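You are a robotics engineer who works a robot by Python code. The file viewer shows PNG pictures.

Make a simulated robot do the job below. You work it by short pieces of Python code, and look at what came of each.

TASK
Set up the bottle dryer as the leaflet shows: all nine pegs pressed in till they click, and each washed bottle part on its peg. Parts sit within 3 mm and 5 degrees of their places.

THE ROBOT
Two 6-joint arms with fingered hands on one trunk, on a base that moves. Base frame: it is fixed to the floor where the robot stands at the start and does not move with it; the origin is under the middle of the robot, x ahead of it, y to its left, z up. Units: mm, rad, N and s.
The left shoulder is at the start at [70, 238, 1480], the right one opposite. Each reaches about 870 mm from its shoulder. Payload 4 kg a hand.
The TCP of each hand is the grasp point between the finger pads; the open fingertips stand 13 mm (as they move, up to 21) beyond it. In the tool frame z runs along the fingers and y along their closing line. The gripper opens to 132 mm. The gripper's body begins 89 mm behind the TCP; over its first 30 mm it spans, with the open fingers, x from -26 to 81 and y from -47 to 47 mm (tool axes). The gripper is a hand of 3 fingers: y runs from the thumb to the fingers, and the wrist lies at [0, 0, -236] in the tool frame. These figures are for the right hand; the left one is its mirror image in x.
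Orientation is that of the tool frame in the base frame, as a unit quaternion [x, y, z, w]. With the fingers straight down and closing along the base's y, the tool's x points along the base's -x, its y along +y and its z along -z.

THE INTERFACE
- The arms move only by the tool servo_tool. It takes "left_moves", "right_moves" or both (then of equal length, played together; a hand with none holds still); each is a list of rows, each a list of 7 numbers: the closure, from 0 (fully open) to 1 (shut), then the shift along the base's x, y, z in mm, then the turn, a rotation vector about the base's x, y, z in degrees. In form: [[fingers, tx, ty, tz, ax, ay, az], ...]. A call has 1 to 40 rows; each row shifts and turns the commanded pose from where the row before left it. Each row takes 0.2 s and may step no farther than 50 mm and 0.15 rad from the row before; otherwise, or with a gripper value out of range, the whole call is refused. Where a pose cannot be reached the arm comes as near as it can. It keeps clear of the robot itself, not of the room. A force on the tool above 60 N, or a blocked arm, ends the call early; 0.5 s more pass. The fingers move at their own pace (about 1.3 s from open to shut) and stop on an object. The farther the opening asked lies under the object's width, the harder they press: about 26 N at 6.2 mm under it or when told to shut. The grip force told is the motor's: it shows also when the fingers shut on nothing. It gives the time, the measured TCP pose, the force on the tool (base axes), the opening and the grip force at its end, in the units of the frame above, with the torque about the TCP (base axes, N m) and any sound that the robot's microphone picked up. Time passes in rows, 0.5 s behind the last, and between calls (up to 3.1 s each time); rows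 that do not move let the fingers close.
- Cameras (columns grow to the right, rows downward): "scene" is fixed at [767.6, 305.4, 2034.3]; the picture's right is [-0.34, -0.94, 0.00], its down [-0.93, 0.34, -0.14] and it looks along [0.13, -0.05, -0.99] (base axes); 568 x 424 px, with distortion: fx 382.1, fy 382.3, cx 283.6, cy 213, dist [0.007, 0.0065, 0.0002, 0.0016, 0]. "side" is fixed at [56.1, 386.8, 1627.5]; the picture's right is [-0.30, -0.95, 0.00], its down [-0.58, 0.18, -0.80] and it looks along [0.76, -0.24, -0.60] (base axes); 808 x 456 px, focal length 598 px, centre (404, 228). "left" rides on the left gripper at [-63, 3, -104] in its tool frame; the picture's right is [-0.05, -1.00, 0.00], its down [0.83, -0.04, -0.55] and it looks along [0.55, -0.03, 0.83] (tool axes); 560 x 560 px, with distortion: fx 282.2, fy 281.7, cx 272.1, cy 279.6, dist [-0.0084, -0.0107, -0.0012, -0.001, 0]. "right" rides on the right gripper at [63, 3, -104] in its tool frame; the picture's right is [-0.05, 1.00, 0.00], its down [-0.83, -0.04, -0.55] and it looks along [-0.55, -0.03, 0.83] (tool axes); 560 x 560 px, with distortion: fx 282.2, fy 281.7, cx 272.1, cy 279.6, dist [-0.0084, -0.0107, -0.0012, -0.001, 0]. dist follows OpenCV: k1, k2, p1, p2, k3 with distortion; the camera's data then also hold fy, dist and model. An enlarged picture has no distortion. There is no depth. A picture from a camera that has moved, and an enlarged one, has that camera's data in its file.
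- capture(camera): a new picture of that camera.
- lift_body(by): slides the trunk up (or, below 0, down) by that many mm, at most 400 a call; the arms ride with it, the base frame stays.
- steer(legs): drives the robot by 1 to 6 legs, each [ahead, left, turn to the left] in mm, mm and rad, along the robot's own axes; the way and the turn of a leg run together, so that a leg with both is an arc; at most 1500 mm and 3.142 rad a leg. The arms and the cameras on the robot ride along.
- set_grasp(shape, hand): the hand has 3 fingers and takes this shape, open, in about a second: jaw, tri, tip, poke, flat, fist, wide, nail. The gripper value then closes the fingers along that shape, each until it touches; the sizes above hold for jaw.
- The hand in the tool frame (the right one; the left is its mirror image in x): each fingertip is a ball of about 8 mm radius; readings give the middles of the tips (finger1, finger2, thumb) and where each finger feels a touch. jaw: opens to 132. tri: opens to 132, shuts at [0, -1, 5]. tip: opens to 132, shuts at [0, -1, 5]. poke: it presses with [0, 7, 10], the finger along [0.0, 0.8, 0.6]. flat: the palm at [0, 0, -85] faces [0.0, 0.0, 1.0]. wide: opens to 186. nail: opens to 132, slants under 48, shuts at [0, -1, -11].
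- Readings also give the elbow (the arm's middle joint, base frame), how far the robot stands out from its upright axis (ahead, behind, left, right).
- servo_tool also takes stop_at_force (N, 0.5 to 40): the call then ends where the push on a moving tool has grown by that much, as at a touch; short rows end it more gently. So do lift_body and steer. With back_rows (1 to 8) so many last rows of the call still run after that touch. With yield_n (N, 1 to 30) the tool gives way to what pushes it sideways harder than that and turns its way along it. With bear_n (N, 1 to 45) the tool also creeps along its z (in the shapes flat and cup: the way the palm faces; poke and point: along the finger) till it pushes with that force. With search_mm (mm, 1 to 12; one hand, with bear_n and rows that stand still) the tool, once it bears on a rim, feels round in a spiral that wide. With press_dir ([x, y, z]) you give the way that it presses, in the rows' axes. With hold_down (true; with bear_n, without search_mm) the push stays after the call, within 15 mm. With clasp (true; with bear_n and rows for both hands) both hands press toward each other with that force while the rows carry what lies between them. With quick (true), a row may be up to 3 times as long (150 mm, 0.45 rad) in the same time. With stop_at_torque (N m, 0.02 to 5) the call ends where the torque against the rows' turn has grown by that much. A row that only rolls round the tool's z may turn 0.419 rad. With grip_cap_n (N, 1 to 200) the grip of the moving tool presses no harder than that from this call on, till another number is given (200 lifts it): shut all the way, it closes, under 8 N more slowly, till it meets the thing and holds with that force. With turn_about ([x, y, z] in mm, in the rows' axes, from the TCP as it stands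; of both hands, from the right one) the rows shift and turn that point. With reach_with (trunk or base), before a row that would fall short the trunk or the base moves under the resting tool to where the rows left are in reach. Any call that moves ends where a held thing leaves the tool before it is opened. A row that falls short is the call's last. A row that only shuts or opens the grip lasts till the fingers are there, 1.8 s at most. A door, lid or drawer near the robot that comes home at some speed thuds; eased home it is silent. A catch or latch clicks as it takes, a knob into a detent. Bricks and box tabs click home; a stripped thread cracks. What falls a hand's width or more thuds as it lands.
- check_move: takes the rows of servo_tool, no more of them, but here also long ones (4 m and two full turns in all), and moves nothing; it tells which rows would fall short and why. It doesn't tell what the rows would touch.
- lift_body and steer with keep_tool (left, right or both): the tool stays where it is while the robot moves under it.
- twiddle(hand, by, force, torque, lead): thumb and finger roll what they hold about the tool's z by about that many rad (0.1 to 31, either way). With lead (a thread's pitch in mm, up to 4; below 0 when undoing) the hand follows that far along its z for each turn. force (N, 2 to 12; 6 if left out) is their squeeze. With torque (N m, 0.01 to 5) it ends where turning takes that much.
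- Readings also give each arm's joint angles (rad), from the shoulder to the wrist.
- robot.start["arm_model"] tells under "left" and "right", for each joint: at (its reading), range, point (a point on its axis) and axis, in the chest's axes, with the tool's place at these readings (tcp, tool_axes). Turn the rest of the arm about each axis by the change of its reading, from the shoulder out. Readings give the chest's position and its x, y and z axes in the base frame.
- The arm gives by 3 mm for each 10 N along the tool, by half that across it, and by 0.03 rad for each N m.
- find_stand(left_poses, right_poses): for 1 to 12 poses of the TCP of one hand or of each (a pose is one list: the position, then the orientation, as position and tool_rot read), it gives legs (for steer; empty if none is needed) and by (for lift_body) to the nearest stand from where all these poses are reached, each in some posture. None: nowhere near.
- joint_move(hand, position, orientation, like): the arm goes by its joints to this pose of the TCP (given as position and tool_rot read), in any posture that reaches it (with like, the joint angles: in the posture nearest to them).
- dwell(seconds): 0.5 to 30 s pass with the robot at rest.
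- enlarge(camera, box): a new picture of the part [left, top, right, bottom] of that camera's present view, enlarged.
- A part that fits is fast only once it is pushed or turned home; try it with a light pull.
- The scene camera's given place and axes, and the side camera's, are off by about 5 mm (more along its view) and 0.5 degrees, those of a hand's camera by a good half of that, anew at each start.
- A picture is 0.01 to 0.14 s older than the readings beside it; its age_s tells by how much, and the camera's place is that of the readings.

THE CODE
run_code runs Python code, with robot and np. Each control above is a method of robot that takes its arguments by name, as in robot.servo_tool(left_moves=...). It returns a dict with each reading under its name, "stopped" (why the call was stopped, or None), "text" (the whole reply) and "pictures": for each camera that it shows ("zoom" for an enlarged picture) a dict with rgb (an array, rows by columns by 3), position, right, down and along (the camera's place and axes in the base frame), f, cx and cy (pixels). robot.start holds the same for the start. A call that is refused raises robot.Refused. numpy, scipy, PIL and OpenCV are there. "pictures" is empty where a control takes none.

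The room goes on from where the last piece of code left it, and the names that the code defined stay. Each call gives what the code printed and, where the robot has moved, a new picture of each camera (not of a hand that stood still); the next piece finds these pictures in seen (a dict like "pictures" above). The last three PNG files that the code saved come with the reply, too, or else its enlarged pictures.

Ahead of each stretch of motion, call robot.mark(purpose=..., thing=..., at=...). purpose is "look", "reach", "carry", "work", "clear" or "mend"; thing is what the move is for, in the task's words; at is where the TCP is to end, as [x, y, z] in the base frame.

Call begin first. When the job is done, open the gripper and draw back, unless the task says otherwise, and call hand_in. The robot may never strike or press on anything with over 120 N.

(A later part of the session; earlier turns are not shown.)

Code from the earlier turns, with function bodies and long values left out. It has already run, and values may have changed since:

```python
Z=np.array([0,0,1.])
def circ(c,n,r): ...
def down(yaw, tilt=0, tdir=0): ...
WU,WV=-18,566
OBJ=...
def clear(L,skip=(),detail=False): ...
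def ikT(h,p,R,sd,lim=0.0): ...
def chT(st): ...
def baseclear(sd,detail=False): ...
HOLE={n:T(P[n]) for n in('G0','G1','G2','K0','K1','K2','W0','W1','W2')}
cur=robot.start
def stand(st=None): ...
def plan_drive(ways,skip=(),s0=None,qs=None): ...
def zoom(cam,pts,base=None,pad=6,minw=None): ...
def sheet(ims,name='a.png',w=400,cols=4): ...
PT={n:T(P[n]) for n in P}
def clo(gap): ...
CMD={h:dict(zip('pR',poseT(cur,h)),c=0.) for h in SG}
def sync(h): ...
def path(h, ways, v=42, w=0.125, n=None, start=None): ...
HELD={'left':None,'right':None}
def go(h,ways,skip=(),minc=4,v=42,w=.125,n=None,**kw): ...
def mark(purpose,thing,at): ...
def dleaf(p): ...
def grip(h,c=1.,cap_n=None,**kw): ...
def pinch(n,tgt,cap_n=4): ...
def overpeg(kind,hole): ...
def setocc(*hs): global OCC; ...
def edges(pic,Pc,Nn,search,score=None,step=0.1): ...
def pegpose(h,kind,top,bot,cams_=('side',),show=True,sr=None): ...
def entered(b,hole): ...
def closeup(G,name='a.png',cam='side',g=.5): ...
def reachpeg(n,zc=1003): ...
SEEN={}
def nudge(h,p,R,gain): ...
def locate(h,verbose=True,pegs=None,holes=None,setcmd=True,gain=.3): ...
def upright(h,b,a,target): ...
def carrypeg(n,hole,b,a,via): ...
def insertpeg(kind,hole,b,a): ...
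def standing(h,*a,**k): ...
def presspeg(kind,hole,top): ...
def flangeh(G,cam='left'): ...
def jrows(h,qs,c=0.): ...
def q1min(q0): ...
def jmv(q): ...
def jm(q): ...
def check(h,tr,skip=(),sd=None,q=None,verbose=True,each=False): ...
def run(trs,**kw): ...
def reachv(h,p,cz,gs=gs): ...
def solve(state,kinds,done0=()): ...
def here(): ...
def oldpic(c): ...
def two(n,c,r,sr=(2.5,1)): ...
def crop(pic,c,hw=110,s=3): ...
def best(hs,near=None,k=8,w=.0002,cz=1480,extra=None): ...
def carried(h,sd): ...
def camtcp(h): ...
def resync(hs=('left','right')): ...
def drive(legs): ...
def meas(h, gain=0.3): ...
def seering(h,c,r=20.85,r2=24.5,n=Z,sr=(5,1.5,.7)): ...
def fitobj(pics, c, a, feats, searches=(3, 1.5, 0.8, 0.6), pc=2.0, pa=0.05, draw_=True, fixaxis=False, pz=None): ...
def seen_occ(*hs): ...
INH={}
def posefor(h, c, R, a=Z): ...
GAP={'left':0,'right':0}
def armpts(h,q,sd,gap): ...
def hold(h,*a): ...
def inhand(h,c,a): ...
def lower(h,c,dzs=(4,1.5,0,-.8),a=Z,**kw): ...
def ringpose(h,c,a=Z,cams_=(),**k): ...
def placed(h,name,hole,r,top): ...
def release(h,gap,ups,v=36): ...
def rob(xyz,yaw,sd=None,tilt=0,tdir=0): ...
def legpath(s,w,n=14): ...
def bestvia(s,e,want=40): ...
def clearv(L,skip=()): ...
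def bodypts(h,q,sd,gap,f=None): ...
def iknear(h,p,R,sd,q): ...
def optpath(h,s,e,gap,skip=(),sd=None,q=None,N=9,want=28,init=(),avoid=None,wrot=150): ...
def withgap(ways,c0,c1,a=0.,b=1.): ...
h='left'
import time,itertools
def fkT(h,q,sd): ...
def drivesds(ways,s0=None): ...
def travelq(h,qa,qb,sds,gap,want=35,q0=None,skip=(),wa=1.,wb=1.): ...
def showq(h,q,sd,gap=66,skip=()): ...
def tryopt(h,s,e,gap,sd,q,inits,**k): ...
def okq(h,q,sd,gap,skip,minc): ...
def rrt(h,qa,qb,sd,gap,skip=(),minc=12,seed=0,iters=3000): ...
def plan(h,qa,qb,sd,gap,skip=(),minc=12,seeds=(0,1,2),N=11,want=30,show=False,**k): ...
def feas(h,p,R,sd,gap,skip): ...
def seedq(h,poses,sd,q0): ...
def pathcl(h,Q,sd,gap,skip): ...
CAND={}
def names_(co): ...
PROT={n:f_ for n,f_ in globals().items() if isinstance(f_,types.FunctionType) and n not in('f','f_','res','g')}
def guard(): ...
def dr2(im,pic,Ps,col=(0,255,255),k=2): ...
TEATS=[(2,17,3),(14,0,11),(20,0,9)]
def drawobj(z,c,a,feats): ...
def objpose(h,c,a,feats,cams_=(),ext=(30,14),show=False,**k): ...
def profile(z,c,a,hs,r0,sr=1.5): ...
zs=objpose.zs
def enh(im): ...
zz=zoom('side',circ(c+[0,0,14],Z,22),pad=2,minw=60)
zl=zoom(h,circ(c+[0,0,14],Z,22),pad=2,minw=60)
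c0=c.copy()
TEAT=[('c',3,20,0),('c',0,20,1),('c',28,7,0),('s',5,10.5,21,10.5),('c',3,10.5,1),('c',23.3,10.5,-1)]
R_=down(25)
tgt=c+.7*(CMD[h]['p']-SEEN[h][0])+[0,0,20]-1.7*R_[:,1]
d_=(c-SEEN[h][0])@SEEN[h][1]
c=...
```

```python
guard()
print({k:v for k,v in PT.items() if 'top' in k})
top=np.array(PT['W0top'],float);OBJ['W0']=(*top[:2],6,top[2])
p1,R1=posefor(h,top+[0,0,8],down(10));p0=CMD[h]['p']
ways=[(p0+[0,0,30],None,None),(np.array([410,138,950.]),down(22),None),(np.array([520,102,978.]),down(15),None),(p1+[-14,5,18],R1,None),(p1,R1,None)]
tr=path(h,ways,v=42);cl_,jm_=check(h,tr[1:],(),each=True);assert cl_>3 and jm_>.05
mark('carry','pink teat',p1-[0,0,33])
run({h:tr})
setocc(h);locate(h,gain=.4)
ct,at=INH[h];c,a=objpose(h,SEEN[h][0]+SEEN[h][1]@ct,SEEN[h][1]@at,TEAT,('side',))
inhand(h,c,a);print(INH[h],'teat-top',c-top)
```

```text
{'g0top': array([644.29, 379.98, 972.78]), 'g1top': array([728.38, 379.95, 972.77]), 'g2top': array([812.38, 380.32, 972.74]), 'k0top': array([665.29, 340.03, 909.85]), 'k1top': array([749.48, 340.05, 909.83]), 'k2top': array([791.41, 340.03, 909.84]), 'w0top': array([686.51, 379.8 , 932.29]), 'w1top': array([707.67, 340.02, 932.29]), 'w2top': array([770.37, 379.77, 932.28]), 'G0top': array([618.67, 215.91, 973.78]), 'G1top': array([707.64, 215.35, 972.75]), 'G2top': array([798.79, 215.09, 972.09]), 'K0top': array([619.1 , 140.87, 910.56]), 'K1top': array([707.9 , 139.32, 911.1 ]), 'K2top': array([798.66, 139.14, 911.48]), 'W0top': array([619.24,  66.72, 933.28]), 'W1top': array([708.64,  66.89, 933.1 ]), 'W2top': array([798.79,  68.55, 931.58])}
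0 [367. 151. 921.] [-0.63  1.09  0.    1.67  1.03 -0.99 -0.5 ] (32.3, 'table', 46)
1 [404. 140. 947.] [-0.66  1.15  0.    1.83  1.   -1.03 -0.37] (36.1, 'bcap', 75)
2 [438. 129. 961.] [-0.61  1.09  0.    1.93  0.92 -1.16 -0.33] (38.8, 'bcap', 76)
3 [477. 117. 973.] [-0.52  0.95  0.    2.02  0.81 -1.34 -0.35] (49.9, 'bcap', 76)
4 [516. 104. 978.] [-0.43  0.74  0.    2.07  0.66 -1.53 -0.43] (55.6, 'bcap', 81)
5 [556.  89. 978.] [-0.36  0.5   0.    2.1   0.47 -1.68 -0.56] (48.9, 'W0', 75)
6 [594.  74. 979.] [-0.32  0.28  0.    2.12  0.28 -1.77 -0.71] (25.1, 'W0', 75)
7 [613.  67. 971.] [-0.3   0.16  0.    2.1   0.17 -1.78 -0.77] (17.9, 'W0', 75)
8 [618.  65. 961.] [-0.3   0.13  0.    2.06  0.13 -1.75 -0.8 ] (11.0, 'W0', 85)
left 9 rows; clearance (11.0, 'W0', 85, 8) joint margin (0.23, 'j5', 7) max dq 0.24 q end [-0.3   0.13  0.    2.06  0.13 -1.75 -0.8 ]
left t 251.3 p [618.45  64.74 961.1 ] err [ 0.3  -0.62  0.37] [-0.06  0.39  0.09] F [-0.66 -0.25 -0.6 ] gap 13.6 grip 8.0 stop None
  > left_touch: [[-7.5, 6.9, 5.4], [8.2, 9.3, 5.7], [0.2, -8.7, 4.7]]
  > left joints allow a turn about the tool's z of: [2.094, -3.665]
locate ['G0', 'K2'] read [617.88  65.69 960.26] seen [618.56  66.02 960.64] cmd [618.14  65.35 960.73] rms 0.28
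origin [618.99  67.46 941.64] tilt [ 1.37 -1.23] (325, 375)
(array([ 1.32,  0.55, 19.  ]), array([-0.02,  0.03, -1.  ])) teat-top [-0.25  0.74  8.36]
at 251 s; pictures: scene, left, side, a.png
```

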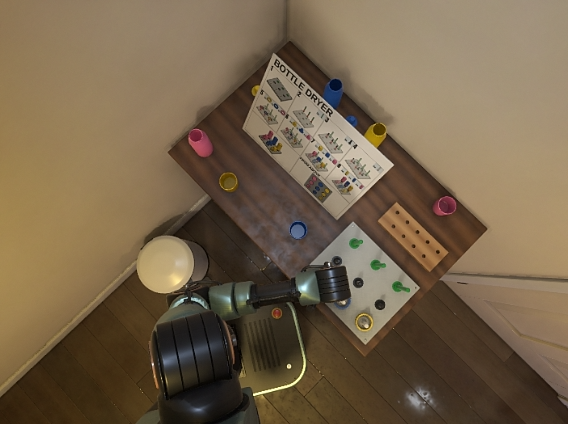

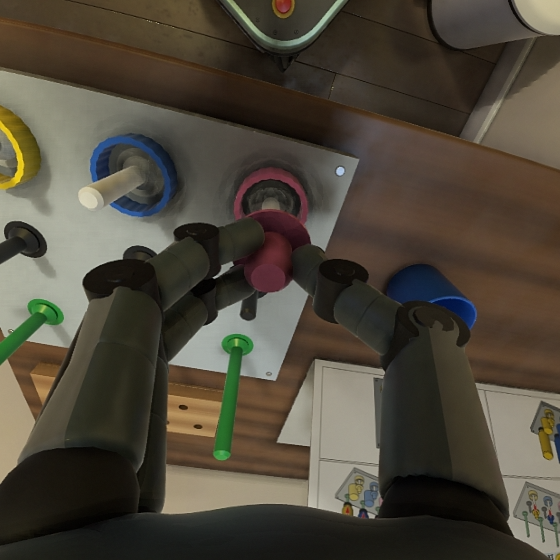

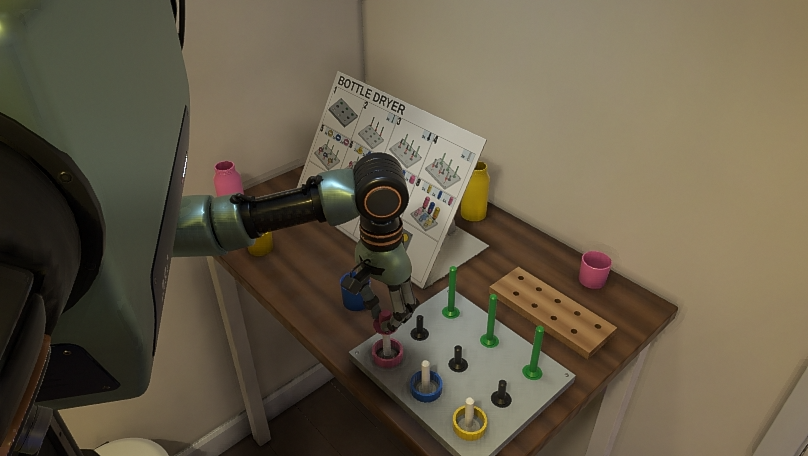

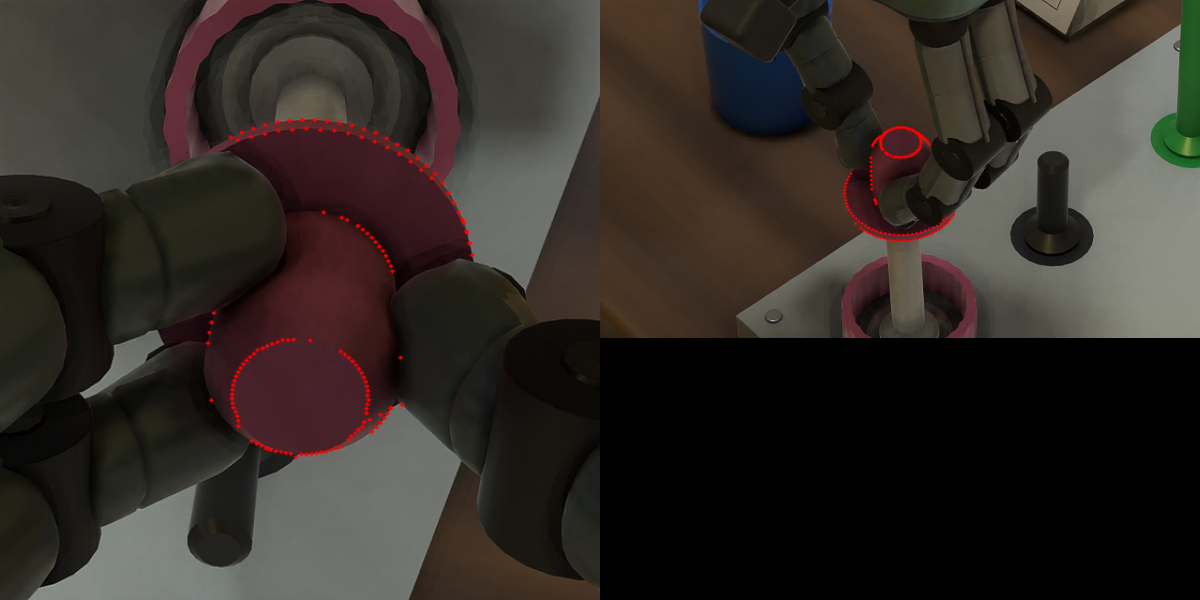

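```python
guard()
ct_=np.array([619.24,67.6,905.5])
lower(h,ct_,dzs=(31,26,21,16,11,7,4,2,.5,-1),stop_at_force=3)
setocc(h);locate(h,gain=.0)
ct,at=INH[h];c,a=objpose(h,SEEN[h][0]+SEEN[h][1]@ct,SEEN[h][1]@at,TEAT,('side',))
print('teat-hole',c-HOLE['W0'],'in hand',(c-SEEN[h][0])@SEEN[h][1])
```

```text
left t 253.4 p [620.04  66.76 929.9 ] err [1.69 0.19 6.39] [-0.39 -0.1   0.08] F [-0.09  0.04  0.8 ] gap 13.6 grip 7.9 stop stopped in row 8 (left hand): the force on the tool changed by as much as was asked; the commanded pose now lies on the row's line, as far along as the tool got
  > left_touch: [[-7.9, 6.3, 5.1], [8.3, 9.2, 5.4], [0.1, -8.4, 4.1]]
  > left joints allow a turn about the tool's z of: [2.094, -3.665]
  > stopped in row 8 (left hand): the force on the tool changed by as much as was asked; the commanded pose now lies on the row's line, as far along as the tool got
locate ['G0', 'K0'] read [617.55  67.29 929.25] seen [618.67  67.73 930.02] cmd [620.04  66.76 929.9 ] rms 0.46
origin [619.44  68.97 911.07] tilt [ 0.25 -0.79] (338, 378)
teat-hole [ 0.2  -0.29 42.03] in hand [ 1.62  0.45 18.94]
at 253 s; pictures: scene, left, side, a.png
```

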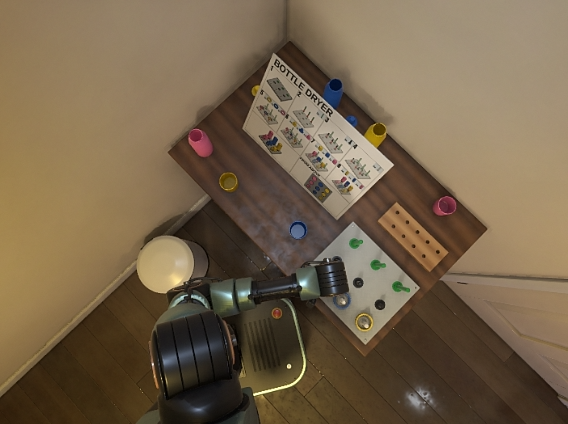

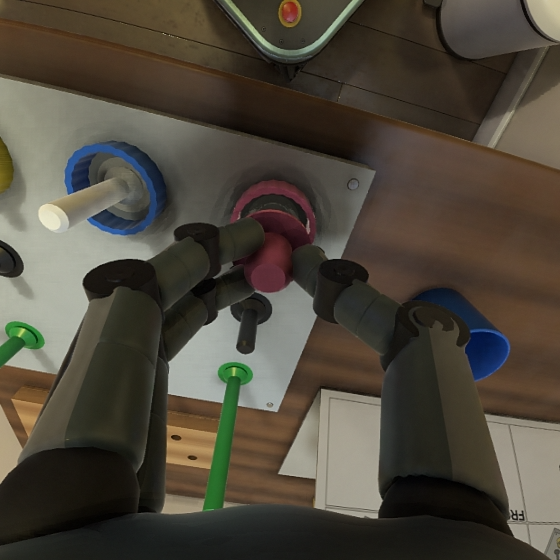

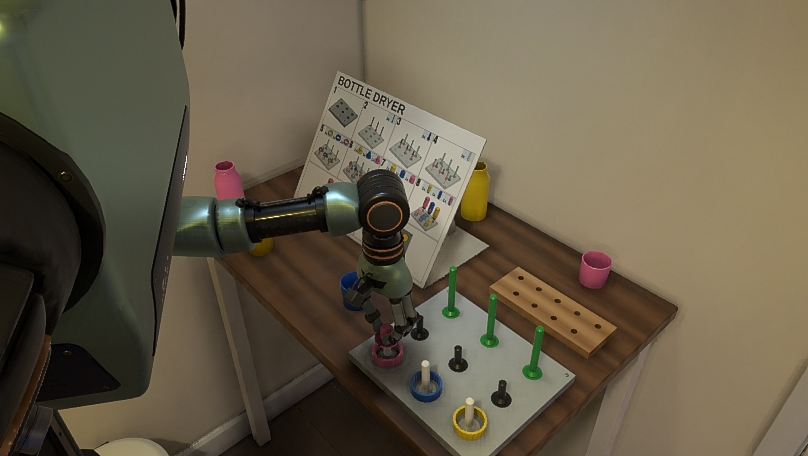

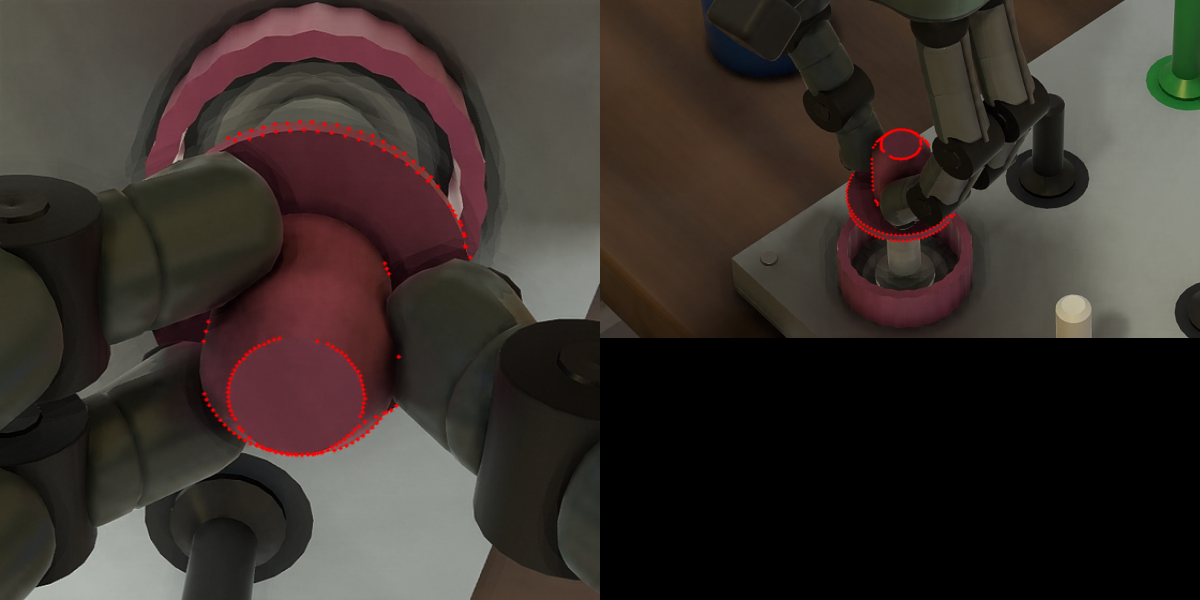

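```python
guard()
Hsave=HELD[h];HELD[h]=None
yt=np.array([55.5,348.4,870.8])
t0=time.time();RS=[]
def approach_cl(sd,R,gap,skip,pts):
    m=999
    for p_ in pts:
        b=feas(h,p_,R,sd,gap,skip)
        if b is None: return -99
        c_=clear(armpts(h,b[1],sd,gap),skip);m=min(m,c_)
        if m<8: return m
    return m
for hd in(-45,-35,-25,-15,-5,5):
  for u in range(460,720,40):
    for v in range(-300,-40,40):
        sd=np.array([u,v,hd,1480.]);bc=baseclear(sd)
        if bc<25: continue
        for yaw in(75,90,105):
          for tilt in(6,12):
            R=down(yaw,tilt,-90)
            m=approach_cl(sd,R,36,('yteat',),[yt,yt+[0,-10,30],yt+[5,-80,45]])
            if m>8: RS.append((round(m,1),u,v,hd,round(bc),yaw,tilt))
RS.sort(reverse=True)
for r_ in RS[:30]: print(r_)
print(time.time()-t0);HELD[h]=Hsave
```

```text
0.6722776889801025
at 253 s; pictures: none, as the robot has not moved
```

```python
guard()
HELD[h]=None
for sd in(np.array([580,-180,-40,1480.]),np.array([540,-120,-30,1480.]),np.array([500,-60,-15,1480.])):
  for yaw,tilt in((105,7),(90,12),(90,20)):
    for dp in([0,0,0],[0,-10,30],[5,-80,45]):
        p_=yt+dp;qs=[q for q in ikT(h,p_,down(yaw,tilt,-90),sd,-.3) if q[5]<0]
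        print(sd[:3],yaw,tilt,dp,[(q.round(2),clear(armpts(h,q,sd,36),('yteat',),2)) for q in qs[:1]])
HELD[h]=Hsave
```

```text
[ 580. -180.  -40.] 105 7 [0, 0, 0] [(array([-0.7 ,  1.01,  0.  ,  0.75,  1.96, -0.64, -0.27]), [(19.4, 'leaf', 36), (25.1, 'lwall', 54)])]
[ 580. -180.  -40.] 105 7 [0, -10, 30] [(array([-1.  ,  1.15,  0.  ,  0.97,  2.22, -0.51, -0.25]), [(-1.7, 'leaf', 40), (25.2, 'lwall', 54)])]
[ 580. -180.  -40.] 105 7 [5, -80, 45] []
[ 580. -180.  -40.] 90 12 [0, 0, 0] [(array([-0.8 ,  1.02,  0.  ,  0.83,  2.11, -0.5 , -0.61]), [(1.2, 'leaf', 40), (24.8, 'lwall', 54)])]
[ 580. -180.  -40.] 90 12 [0, -10, 30] [(array([-1.08,  1.15,  0.  ,  1.02,  2.42, -0.37, -0.67]), [(-14.6, 'leaf', 40), (24.8, 'lwall', 54)])]
[ 580. -180.  -40.] 90 12 [5, -80, 45] []
[ 580. -180.  -40.] 90 20 [0, 0, 0] [(array([-0.89,  0.99,  0.  ,  0.9 ,  2.44, -0.33, -0.89]), [(-8.8, 'leaf', 40), (25.8, 'lwall', 54)])]
[ 580. -180.  -40.] 90 20 [0, -10, 30] [(array([-1.15,  1.12,  0.  ,  1.08,  2.96, -0.22, -1.2 ]), [(-16.3, 'leaf', 41), (28.5, 'lwall', 42)])]
[ 580. -180.  -40.] 90 20 [5, -80, 45] []
[ 540. -120.  -30.] 105 7 [0, 0, 0] [(array([-0.81,  1.09,  0.  ,  1.23,  1.47, -0.54,  0.29]), [(19.4, 'leaf', 36), (23.9, 'lwall', 66)])]
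[ 540. -120.  -30.] 105 7 [0, -10, 30] [(array([-1.1 ,  1.32,  0.  ,  1.38,  1.67, -0.34,  0.38]), [(-1.7, 'leaf', 40), (17.3, 'lwall', 66)])]
[ 540. -120.  -30.] 105 7 [5, -80, 45] []
[ 540. -120.  -30.] 90 12 [0, 0, 0] [(array([-0.88,  1.09,  0.  ,  1.27,  1.45, -0.4 ,  0.07]), [(1.2, 'leaf', 40), (20.3, 'lwall', 66)])]
[ 540. -120.  -30.] 90 12 [0, -10, 30] [(array([-1.18,  1.33,  0.  ,  1.42,  1.58, -0.18,  0.24]), [(-14.6, 'leaf', 40), (16.4, 'lwall', 66)])]
[ 540. -120.  -30.] 90 12 [5, -80, 45] []
[ 540. -120.  -30.] 90 20 [0, 0, 0] [(array([-0.95,  1.07,  0.  ,  1.31,  1.31, -0.2 ,  0.2 ]), [(-8.8, 'leaf', 40), (17.4, 'lwall', 66)])]
[ 540. -120.  -30.] 90 20 [0, -10, 30] [(array([-1.22,  1.28,  0.  ,  1.45, -0.05, -0.06,  1.82]), [(-16.3, 'leaf', 41), (12.4, 'lwall', 66)])]
[ 540. -120.  -30.] 90 20 [5, -80, 45] []
[500. -60. -15.] 105 7 [0, 0, 0] [(array([-0.51,  0.89,  0.  ,  1.49,  0.89, -0.89,  0.47]), [(-13.8, 'lwall', 66), (19.4, 'leaf', 36)])]
[500. -60. -15.] 105 7 [0, -10, 30] [(array([-0.66,  1.04,  0.  ,  1.62,  0.96, -0.82,  0.61]), [(-38.3, 'lwall', 66), (-1.7, 'leaf', 40)])]
[500. -60. -15.] 105 7 [5, -80, 45] [(array([-1.12,  1.39,  0.  ,  1.83,  0.77, -0.47,  1.18]), [(-61.1, 'lwall', 66), (19.0, 'leaf', 41)])]
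[500. -60. -15.] 90 12 [0, 0, 0] [(array([-0.59,  0.9 ,  0.  ,  1.53,  0.86, -0.75,  0.26]), [(-19.0, 'lwall', 66), (1.2, 'leaf', 40)])]
[500. -60. -15.] 90 12 [0, -10, 30] [(array([-0.74,  1.07,  0.  ,  1.66,  0.89, -0.68,  0.45]), [(-43.3, 'lwall', 66), (-14.6, 'leaf', 40)])]
[500. -60. -15.] 90 12 [5, -80, 45] [(array([-1.2 ,  1.42,  0.  ,  1.85,  0.42, -0.39,  1.27]), [(-61.3, 'lwall', 66), (26.1, 'leaf', 12)])]
[500. -60. -15.] 90 20 [0, 0, 0] [(array([-0.68,  0.9 ,  0.  ,  1.56,  0.74, -0.55,  0.38]), [(-22.7, 'lwall', 66), (-8.8, 'leaf', 40)])]
[500. -60. -15.] 90 20 [0, -10, 30] [(array([-0.84,  1.07,  0.  ,  1.69,  0.67, -0.49,  0.65]), [(-46.5, 'lwall', 66), (-16.3, 'leaf', 41)])]
[500. -60. -15.] 90 20 [5, -80, 45] [(array([-1.23,  1.33,  0.  ,  1.86, -0.05, -0.38,  1.62]), [(-62.8, 'lwall', 66), (25.7, 'leaf', 13)])]
at 253 s; pictures: none, as the robot has not moved
```

```python
guard()
HELD[h]=None
def bestcl(sd,p_,opts,gap,skip,lim=.08):
    bb=(-99,None,None)
    for o_ in opts:
        for q in ikT(h,np.array(p_,float),down(*o_),sd,lim):
            if q[1]>1.36 or q[5]>-.2: continue
            c_=clear(armpts(h,q,sd,gap),skip)
            if c_>bb[0]: bb=(c_,o_,q)
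    return bb
og=[(y_,t_,d_) for y_ in(110,130) for t_,d_ in((0,0),(5,-90),(9,-90),(5,180))]
oc=[(85,t_,0) for t_ in(15,22,30,38)]
WP=[(yt,og),(yt+[-2,3,28],og),((50,410,902),og),((75,465,925),[(100,0,0),(100,10,0),(100,20,0)]),((140,470,990),oc),((215,470,1022),oc),((300,470,1025),[(85,t_,0) for t_ in(0,8,15,22)])]
t0=time.time();RS=[]
for hd in(-42,-38,-34,-30,-26):
  for u in range(520,640,20):
    for v in range(-220,-90,20):
        sd=np.array([u,v,hd,1480.]);bc=baseclear(sd)
        if bc<22: continue
        cs=[]
        for p_,o_ in WP:
            b=bestcl(sd,p_,o_,36,('yteat',));cs.append(b)
            if b[0]<0: break
        else: RS.append((round(min(b[0] for b in cs),1),u,v,hd,round(bc),[round(b[0]) for b in cs],[b[1] for b in cs[:3]]))
RS.sort(reverse=True)
for r_ in RS[:20]: print(r_)
print(time.time()-t0);HELD[h]=Hsave
```

```text
(np.float64(18.5), 580, -140, -34, 25, [19, 18, 20, 37, 33, 27, 33], [(110, 9, -90), (110, 5, -90), (110, 0, 0)])
(np.float64(18.5), 580, -140, -38, 32, [19, 18, 20, 37, 33, 26, 33], [(110, 9, -90), (110, 5, -90), (110, 0, 0)])
(np.float64(18.5), 580, -160, -30, 22, [19, 18, 20, 36, 33, 29, 33], [(110, 9, -90), (110, 5, -90), (110, 0, 0)])
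(np.float64(18.5), 580, -160, -34, 32, [19, 18, 20, 37, 33, 29, 33], [(110, 9, -90), (110, 5, -90), (110, 0, 0)])
(np.float64(18.5), 580, -160, -38, 40, [19, 18, 21, 37, 33, 26, 33], [(110, 9, -90), (110, 5, -90), (110, 0, 0)])
(np.float64(18.5), 580, -160, -42, 47, [19, 18, 20, 37, 33, 24, 33], [(110, 9, -90), (110, 5, -90), (110, 0, 0)])
(np.float64(18.5), 560, -140, -30, 26, [19, 18, 19, 37, 33, 29, 33], [(110, 9, -90), (110, 5, -90), (110, 0, 0)])
(np.float64(18.5), 560, -140, -34, 36, [19, 18, 19, 37, 33, 29, 33], [(110, 9, -90), (110, 5, -90), (110, 0, 0)])
(np.float64(18.5), 560, -160, -38, 28, [19, 18, 20, 37, 33, 27, 33], [(110, 9, -90), (110, 5, -90), (110, 0, 0)])
(np.float64(18.5), 540, -140, -34, 26, [19, 18, 19, 37, 33, 29, 33], [(110, 9, -90), (110, 5, -90), (110, 0, 0)])
(np.float64(18.2), 580, -180, -42, 32, [19, 18, 18, 37, 33, 26, 33], [(110, 9, -90), (110, 5, -90), (110, 5, -90)])
(np.float64(17.7), 600, -160, -38, 35, [19, 18, 18, 37, 33, 26, 33], [(110, 9, -90), (110, 5, -90), (110, 5, -90)])
(np.float64(16.7), 580, -180, -38, 24, [19, 18, 17, 37, 33, 27, 33], [(110, 9, -90), (110, 5, -90), (110, 5, -90)])
(np.float64(16.6), 600, -160, -34, 30, [19, 18, 17, 37, 33, 29, 33], [(110, 9, -90), (110, 5, -90), (110, 5, -90)])
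(np.float64(16.4), 520, -120, -34, 32, [16, 17, 19, 37, 33, 29, 33], [(110, 5, -90), (110, 0, 0), (110, 0, 0)])
(np.float64(16.1), 600, -160, -30, 23, [19, 18, 16, 37, 33, 29, 33], [(110, 9, -90), (110, 5, -90), (110, 5, -90)])
(np.float64(16.0), 540, -120, -34, 30, [19, 16, 19, 37, 33, 29, 33], [(110, 9, -90), (110, 0, 0), (110, 0, 0)])
(np.float64(15.5), 540, -140, -38, 31, [19, 15, 19, 37, 33, 27, 33], [(110, 9, -90), (110, 0, 0), (110, 0, 0)])
(np.float64(15.2), 560, -140, -38, 44, [19, 15, 20, 37, 33, 26, 33], [(110, 9, -90), (110, 0, 0), (110, 0, 0)])
(np.float64(15.1), 560, -160, -42, 34, [19, 15, 20, 37, 33, 26, 33], [(110, 9, -90), (110, 0, 0), (110, 0, 0)])
2.8760383129119873
at 253 s; pictures: none, as the robot has not moved
```

```python
guard()
sE=np.array([572,-155,-36,1480.]);print(baseclear(sE));vv=bestvia(stand(),sE);print(vv);sds=drivesds([vv,sE])
HELD[h]=None;OBJ['pteat']=(619.3,68.5,20,939.)
qt=iknear(h,np.array([635,410,1022.]),down(84,6,-126),sE,CAND[(530,-120,-36)][0]);showq(h,qt,sE,40)
print('drive clear',min(clearv(bodypts(h,qt,s_,40)).min() for s_ in sds))
pt,Rt=fkT(h,qt,chT(cur));print(pt)
p0=CMD[h]['p'];GAP[h]=14
tr=release(h,36,[(p0+[0,0,22],None,None),(p0+[8,8,52],None,None),((p0+pt)/2*[1,1,0]+[0,0,1014],down(50,3,-126),None),(pt,Rt,clo(38))],v=42)
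cl_,jm_=check(h,tr,('pteat','W0'));assert cl_>10 and jm_>.05
legs=plan_drive([vv,sE],qs={'left':qt,'right':np.array(cur['right_joint angles'])});print(legs)
mark('clear','pink teat',pt)
run({h:tr});setocc()
def fixedpose(c,a,feats,cams_=('side','scene'),ext=(30,14),**k):
    zs=[z for z in(zoom(x_,circ(c+ext[1]*a,a,ext[0]),pad=8) for x_ in cams_) if z is not None];c,a=fitobj(zs,c,a,feats,**k);sheet([z['ov'] for z in zs],w=600);print('origin',c,'tilt',np.degrees(a[:2]),fitobj.q);return c,a
locate(h,gain=.3)
c,a=fixedpose(np.array([619.3,68.5,910.5]),Z,TEAT,('side','left','scene'));print(c-HOLE['W0'])
```

```text
35.58059144435771
[ 675.28 -221.99  -36.05]
[ 0.2   0.14  0.    1.72  0.15 -1.82  0.55] tcp [ 635.  410. 1022.] z [ 0.06  0.08 -0.99] [(59.3, 'leaf', 42), (96.2, 'bwall', 3)] 0.19
drive clear 32.88257888907929
[ 690.    224.77 1021.29]
left 19 rows; clearance (30.7, 'pring', 29, 2) joint margin (0.11, 'j5', 8) max dq 0.14 q end [ 0.2   0.14  0.    1.72  0.15 -1.82  0.55]
base (36, 'pedal') [ 572. -155.  -36. 1480.] arms [((34.6, 'G1', 29), 'left'), ((209.5, 'W2', 17), 'right')]
[[98.50184934787342, 70.99725037640751, -0.08946597341207471], [-6.565881562742187, 122.92920742351751, 0.000905926809667243]]
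left t 258.7 p [ 687.32  224.58 1023.6 ] err [-2.67 -0.18  2.31] [0.04 0.45 0.35] F [ 0.53  0.2  -0.1 ] gap 37.8 grip 0.1 stop None
  > left joints allow a turn about the tool's z of: [3.491, -2.443]
locate ['G0', 'G1', 'G2', 'K0', 'K1', 'K2'] read [ 686.16  223.94 1022.03] seen [ 686.19  225.54 1021.99] cmd [ 690.    224.77 1021.29] rms 0.47
origin [618.94  68.83 911.32] tilt [ 0.46 -1.17] (522, 663)
[-0.29 -0.42 42.27]
at 259 s; pictures: scene, left, side, a.png
```

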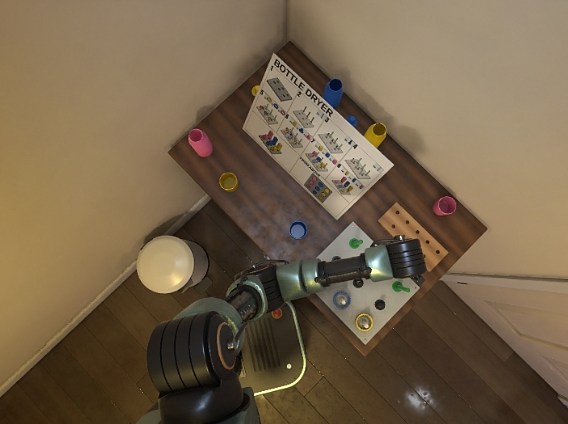

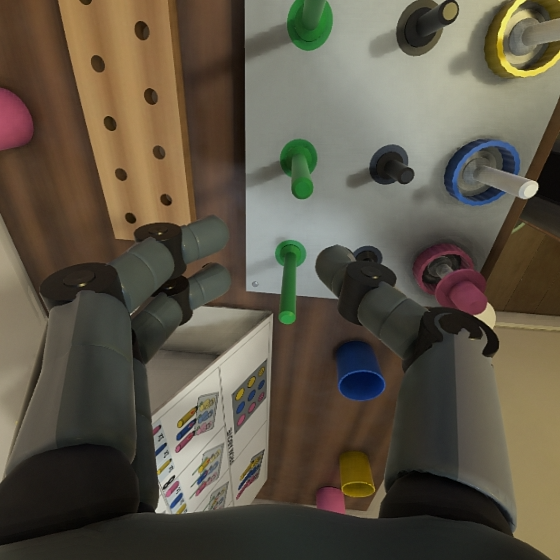

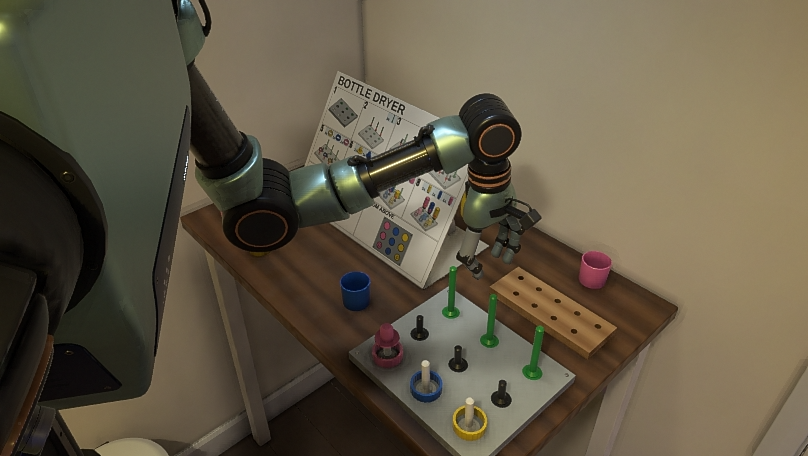

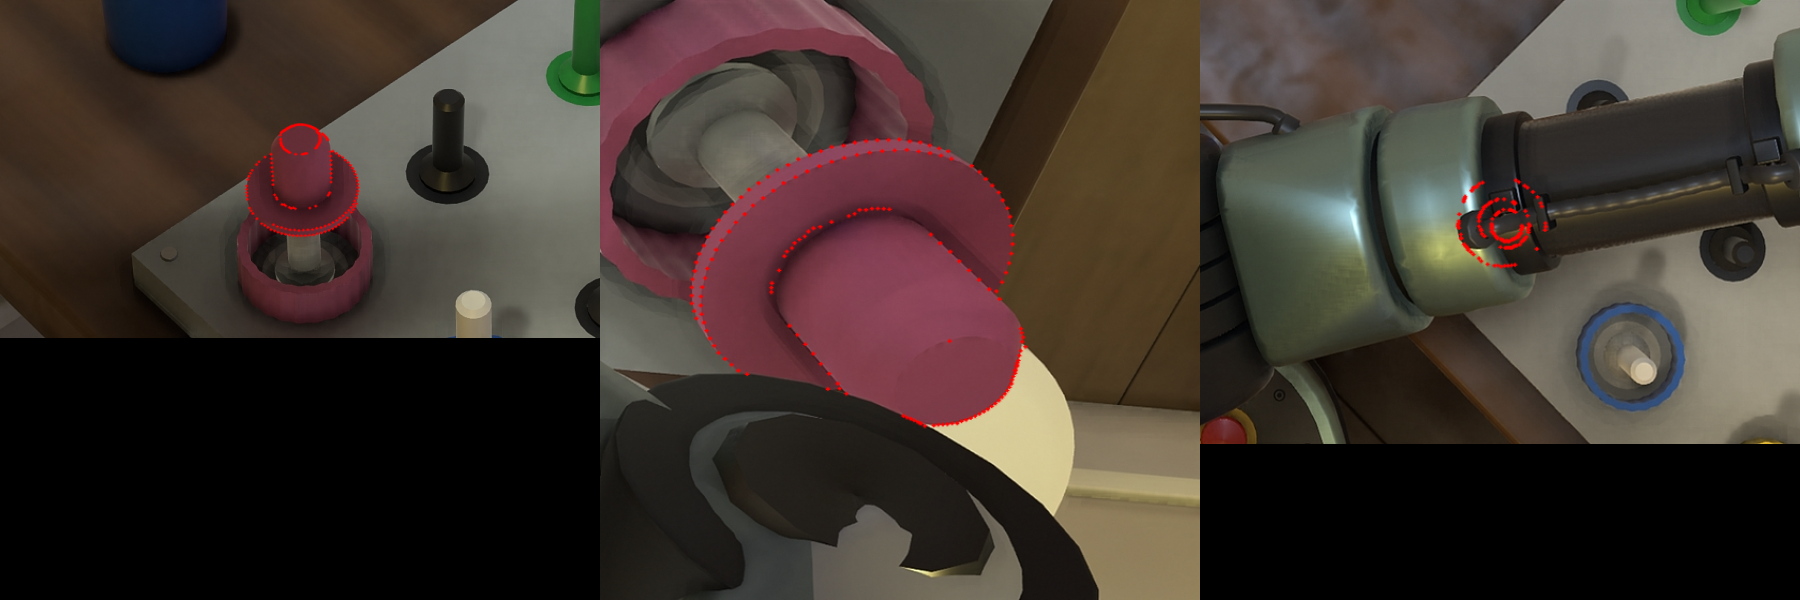

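```python
guard()
mark('reach','yellow teat',yt)
drive(legs)
sd=chT(cur);qn=np.array(cur['left_joint angles'])
Ry1=down(110,6,-90);hov=np.array([53.5,351,900.])
poses=[((520,470,1030),down(85)),((400,470,1030),down(85)),((300,470,1025),down(85,12,0)),((215,470,1022),down(85,25,0)),((140,470,990),down(88,25,0)),((75,465,925),down(100,8,0)),((50,410,902),down(110)),(hov,Ry1)]
K=seedq(h,poses,sd,qn)
via=optq(h,[qn]+K,38,(),sd,N=15,want=30)
tr=path(h,via+[(hov,Ry1,clo(38))],v=40);cl_,jm_=check(h,tr,(),each=True)
```

```text
stand [ 566.92 -154.51  -36.43 1480.  ] stopped None
0 [ 612.  420. 1024.] [ 0.21  0.21  0.    1.7   0.2  -1.84  0.55] (46.5, 'leaf', 42)
1 [ 584.  437. 1025.] [ 0.23  0.3   0.    1.66  0.29 -1.85  0.56] (30.3, 'leaf', 30)
2 [ 550.  457. 1027.] [ 0.25  0.41  0.    1.6   0.4  -1.84  0.56] (25.8, 'leaf', 30)
3 [ 514.  468. 1027.] [ 0.22  0.51  0.    1.59  0.5  -1.82  0.56] (34.6, 'leaf', 22)
4 [ 475.  472. 1028.] [ 0.17  0.63  0.    1.59  0.6  -1.78  0.57] (30.4, 'bwall', 3)
5 [ 437.  473. 1028.] [ 0.09  0.74  0.    1.6   0.71 -1.72  0.59] (29.0, 'leaf', 23)
6 [ 398.  473. 1029.] [ 0.02  0.86  0.    1.61  0.8  -1.66  0.6 ] (29.7, 'bwall', 3)
7 [ 360.  472. 1030.] [-0.06  0.96  0.    1.6   0.87 -1.61  0.6 ] (29.9, 'bwall', 3)
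8 [ 321.  472. 1030.] [-0.13  1.04  0.    1.58  0.91 -1.57  0.6 ] (30.0, 'bwall', 3)
9 [ 283.  472. 1029.] [-0.19  1.1   0.    1.55  0.92 -1.54  0.6 ] (29.9, 'bwall', 3)
10 [ 244.  472. 1027.] [-0.23  1.14  0.    1.5   0.92 -1.52  0.59] (29.8, 'bwall', 3)
11 [ 206.  471. 1020.] [-0.28  1.17  0.    1.43  0.92 -1.47  0.58] (25.4, 'bbottle', 19)
12 [ 170.  469. 1007.] [-0.32  1.19  0.    1.34  0.95 -1.4   0.53] (30.2, 'leaf', 23)
13 [138. 465. 986.] [-0.33  1.17  0.    1.2   1.   -1.31  0.42] (34.1, 'bwall', 13)
14 [109. 457. 962.] [-0.31  1.14  0.    1.03  1.11 -1.21  0.27] (41.3, 'bwall', 13)
15 [ 84. 442. 939.] [-0.31  1.11  0.    0.86  1.26 -1.12  0.11] (46.2, 'leaf', 37)
16 [ 66. 419. 921.] [-0.41  1.11  0.    0.79  1.48 -1.    0.02] (30.8, 'leaf', 37)
17 [ 56. 385. 907.] [-0.68  1.15  0.    0.9   1.78 -0.78  0.01] (13.2, 'leaf', 50)
18 [ 54. 361. 902.] [-0.9   1.18  0.    1.03  1.95 -0.58  0.03] (7.2, 'yteat', 29)
19 [ 53. 351. 900.] [-0.97  1.2   0.    1.08  2.01 -0.5   0.03] (5.2, 'yteat', 29)
left 20 rows; clearance (5.2, 'yteat', 29, 19) joint margin (0.16, 'j5', 1) max dq 0.3 q end [-0.97  1.2   0.    1.08  2.01 -0.5   0.03]
at 261 s; pictures: scene, right, left, side
```

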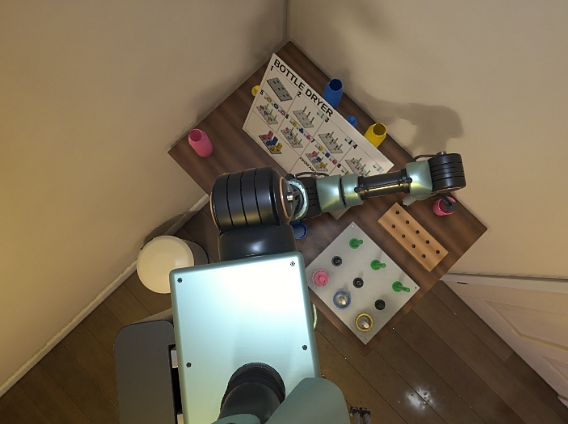

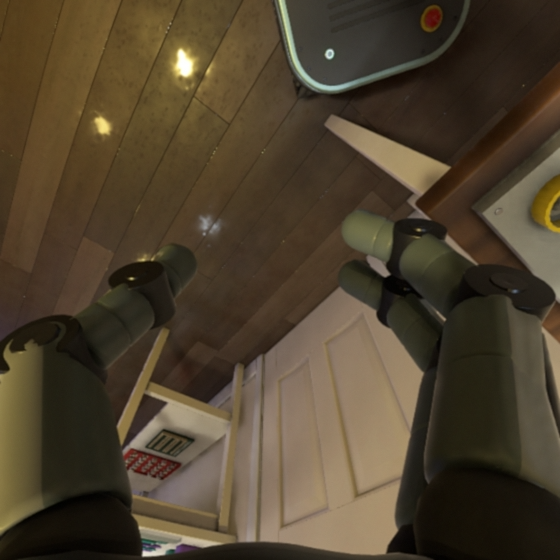

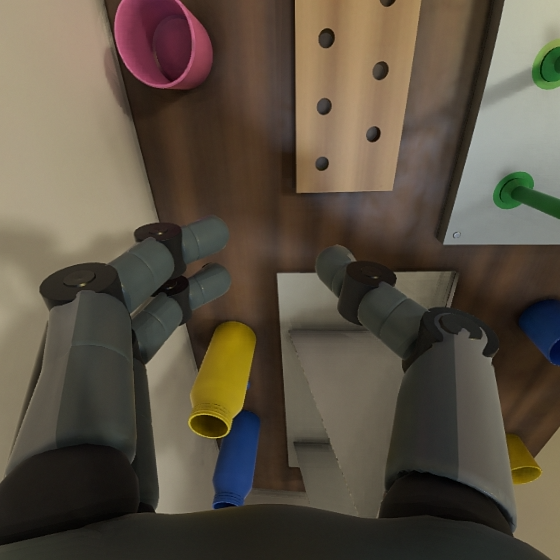

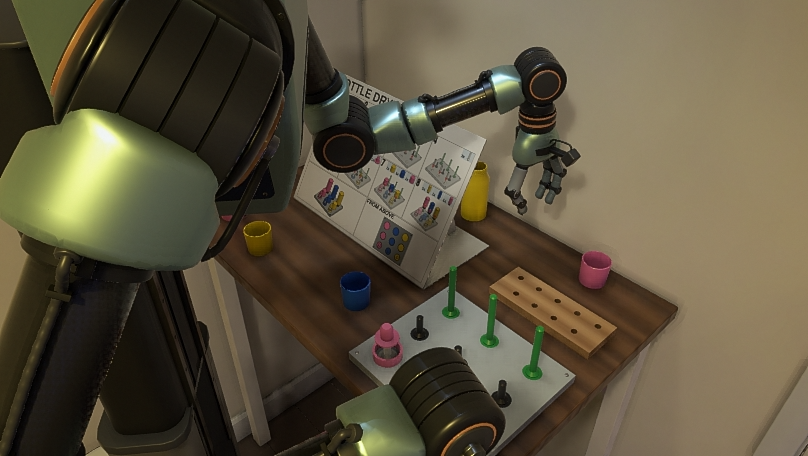

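```python
guard()
OBJ['yteat']=(55.5,348.4,10.5,879)
def Rlean(yaw,lu,lv): return down(yaw,np.hypot(lu,lv),np.degrees(np.arctan2(lv,lu)))
def lw_(p_,R,gap=38):
    qs=[q for q in ikT(h,np.array(p_,float),R,sd,.0) if q[5]<0]
    if not qs: return -50,-50,None
    L=bodypts(h,qs[0],sd,gap);return (dleaf(L[:,:3])-L[:,3]).min(),(L[:,0]-WU-L[:,3]).min(),qs[0]
for v_,z_ in((440,918),(415,910),(390,906),(370,904),(351,902),(348,885),(348,871)):
    rr=[]
    for u_ in((54,) if v_<352 else(46,50,54,58,62)):
        for lu in(-2,-1,0,1,2):
            for lv in(0,-2,-4,-6,-8):
                a1,a2,q=lw_((u_,v_,z_),Rlean(110,lu,lv))
                if q is not None and jmv(q).min()>.1: rr.append((round(min(a1,a2),1),round(a1),round(a2),u_,lu,lv))
    rr.sort(reverse=True);print(v_,z_,rr[:4])
```

```text
440 918 [(np.float64(35.6), 36, 36, 62, 1, 0), (np.float64(35.5), 36, 36, 58, 2, 0), (np.float64(34.5), 34, 40, 62, 2, 0), (np.float64(34.5), 34, 36, 62, 1, -2)]
415 910 [(np.float64(26.4), 26, 28, 62, -1, 0), (np.float64(26.0), 26, 28, 58, 0, 0), (np.float64(25.4), 25, 28, 54, 1, 0), (np.float64(24.9), 25, 28, 50, 2, 0)]
390 906 [(np.float64(19.4), 19, 19, 58, -2, 0), (np.float64(19.2), 19, 20, 54, -1, 0), (np.float64(19.0), 19, 20, 50, 0, 0), (np.float64(18.9), 19, 20, 58, -2, -8)]
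370 904 [(np.float64(22.9), 23, 24, 46, 2, -8), (np.float64(22.1), 22, 24, 50, 1, -8), (np.float64(20.6), 21, 24, 54, 0, -8), (np.float64(19.7), 26, 20, 46, 1, -8)]
351 902 [(np.float64(20.0), 20, 23, 54, 0, -2), (np.float64(19.5), 21, 19, 54, -1, -2), (np.float64(19.4), 20, 19, 54, -1, 0), (np.float64(18.2), 18, 23, 54, 0, -4)]
348 885 [(np.float64(20.5), 20, 23, 54, 0, -4), (np.float64(20.0), 20, 24, 54, 0, -6), (np.float64(19.6), 23, 20, 54, -1, -4), (np.float64(19.6), 20, 20, 54, -1, -6)]
348 871 [(np.float64(20.6), 21, 24, 54, 0, -6), (np.float64(20.5), 20, 24, 54, 0, -8), (np.float64(19.8), 23, 20, 54, -1, -8), (np.float64(19.7), 24, 20, 54, -1, -6)]
at 261 s; pictures: none, as the robot has not moved
```

```python
guard()
Ry1=Rlean(110,0,-4);hov=np.array([54,350,903.])
tail=[(np.array([66,442,925.]),Rlean(105,3,0),None),(np.array([54,415,913.]),Rlean(109,.3,-1),None),(np.array([50,390,907.]),Rlean(110,0,-3),None),(np.array([51,370,904.]),Rlean(110,0,-4),None),(hov,Ry1,clo(38))]
K=seedq(h,poses[:6],sd,qn);qk=iknear(h,tail[0][0],tail[0][1],sd,K[-1])
via=optq(h,[qn]+K+[qk],38,(),sd,N=13,want=31)
tr=path(h,via+tail,v=33);cl_,jm_=check(h,tr,('yteat',),each=True);print(check(h,tr,(),verbose=False))
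assert cl_>16 and jm_>.1 and len(tr)<=40
run({h:tr});meas(h)
c,a=objpose(h,np.array([55,348.6,850.5]),Z,TEAT,searches=(4,2.5,1.5,.8,.6),pc=4,pa=.01)
print(c-SEEN[h][0])
```

```text
0 [ 615.  419. 1024.] [ 0.21  0.2   0.    1.71  0.2  -1.83  0.55] (47.5, 'leaf', 42)
1 [ 593.  435. 1026.] [ 0.23  0.29  0.    1.67  0.3  -1.83  0.56] (34.8, 'leaf', 30)
2 [ 566.  455. 1028.] [ 0.25  0.38  0.    1.61  0.4  -1.82  0.56] (29.1, 'leaf', 30)
3 [ 536.  466. 1028.] [ 0.24  0.48  0.    1.59  0.49 -1.8   0.56] (32.3, 'leaf', 22)
4 [ 504.  471. 1029.] [ 0.19  0.58  0.    1.6   0.59 -1.76  0.56] (31.5, 'bwall', 3)
5 [ 472.  473. 1029.] [ 0.13  0.68  0.    1.61  0.69 -1.72  0.58] (29.9, 'bwall', 3)
6 [ 439.  473. 1029.] [ 0.06  0.78  0.    1.62  0.77 -1.67  0.58] (28.1, 'leaf', 23)
7 [ 407.  472. 1029.] [-0.    0.87  0.    1.63  0.84 -1.62  0.59] (30.8, 'bwall', 3)
8 [ 374.  472. 1030.] [-0.06  0.95  0.    1.62  0.88 -1.59  0.59] (30.9, 'bwall', 3)
9 [ 342.  472. 1031.] [-0.12  1.02  0.    1.61  0.91 -1.56  0.59] (31.0, 'bwall', 3)
10 [ 309.  471. 1031.] [-0.17  1.08  0.    1.59  0.91 -1.55  0.59] (31.0, 'bwall', 3)
11 [ 277.  471. 1031.] [-0.21  1.12  0.    1.57  0.9  -1.54  0.59] (31.0, 'bwall', 3)
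12 [ 245.  471. 1029.] [-0.25  1.15  0.    1.53  0.9  -1.52  0.58] (30.8, 'bwall', 3)
13 [ 213.  471. 1023.] [-0.3   1.19  0.    1.47  0.92 -1.47  0.57] (27.8, 'bbottle', 19)
14 [ 182.  470. 1011.] [-0.33  1.19  0.    1.39  0.94 -1.4   0.54] (28.9, 'bbottle', 19)
15 [154. 470. 995.] [-0.34  1.19  0.    1.28  0.98 -1.32  0.47] (30.8, 'bwall', 13)
16 [128. 468. 976.] [-0.33  1.16  0.    1.14  1.05 -1.24  0.36] (32.2, 'bwall', 13)
17 [103. 462. 955.] [-0.3   1.13  0.    0.98  1.15 -1.16  0.22] (37.3, 'bwall', 13)
18 [ 81. 453. 937.] [-0.3   1.11  0.    0.83  1.31 -1.07  0.1 ] (47.6, 'bwall', 13)
19 [ 64. 440. 923.] [-0.34  1.1   0.    0.74  1.47 -0.98  0.02] (38.2, 'leaf', 58)
20 [ 53. 411. 912.] [-0.49  1.11  0.    0.77  1.66 -0.89  0.01] (23.3, 'lwall', 45)
21 [ 50. 379. 905.] [-0.77  1.16  0.    0.94  1.86 -0.69  0.04] (17.1, 'leaf', 43)
22 [ 53. 358. 903.] [-0.91  1.19  0.    1.03  1.96 -0.59  0.05] (21.7, 'leaf', 36)
23 [ 54. 350. 903.] [-0.96  1.21  0.    1.07  1.99 -0.55  0.05] (16.8, 'leaf', 40)
left 24 rows; clearance (16.8, 'leaf', 40, 23) joint margin (0.18, 'j5', 0) max dq 0.27 q end [-0.96  1.21  0.    1.07  1.99 -0.55  0.05]
(10.0, 0.18)
left t 267.2 p [ 56.49 349.62 902.1 ] err [ 2.49 -0.38 -0.9 ] [ 0.01 -0.16 -0.17] F [ 0.02 -0.67 -0.7 ] gap 37.8 grip 0.0 stop None
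  > left joints allow a turn about the tool's z of: [2.967, -2.967]
origin [ 55.62 348.03 850.06] tilt [0.   0.01] (262, 282)
[ -0.44  -1.02 -52.2 ]
at 267 s; pictures: scene, left, side, a.png
```

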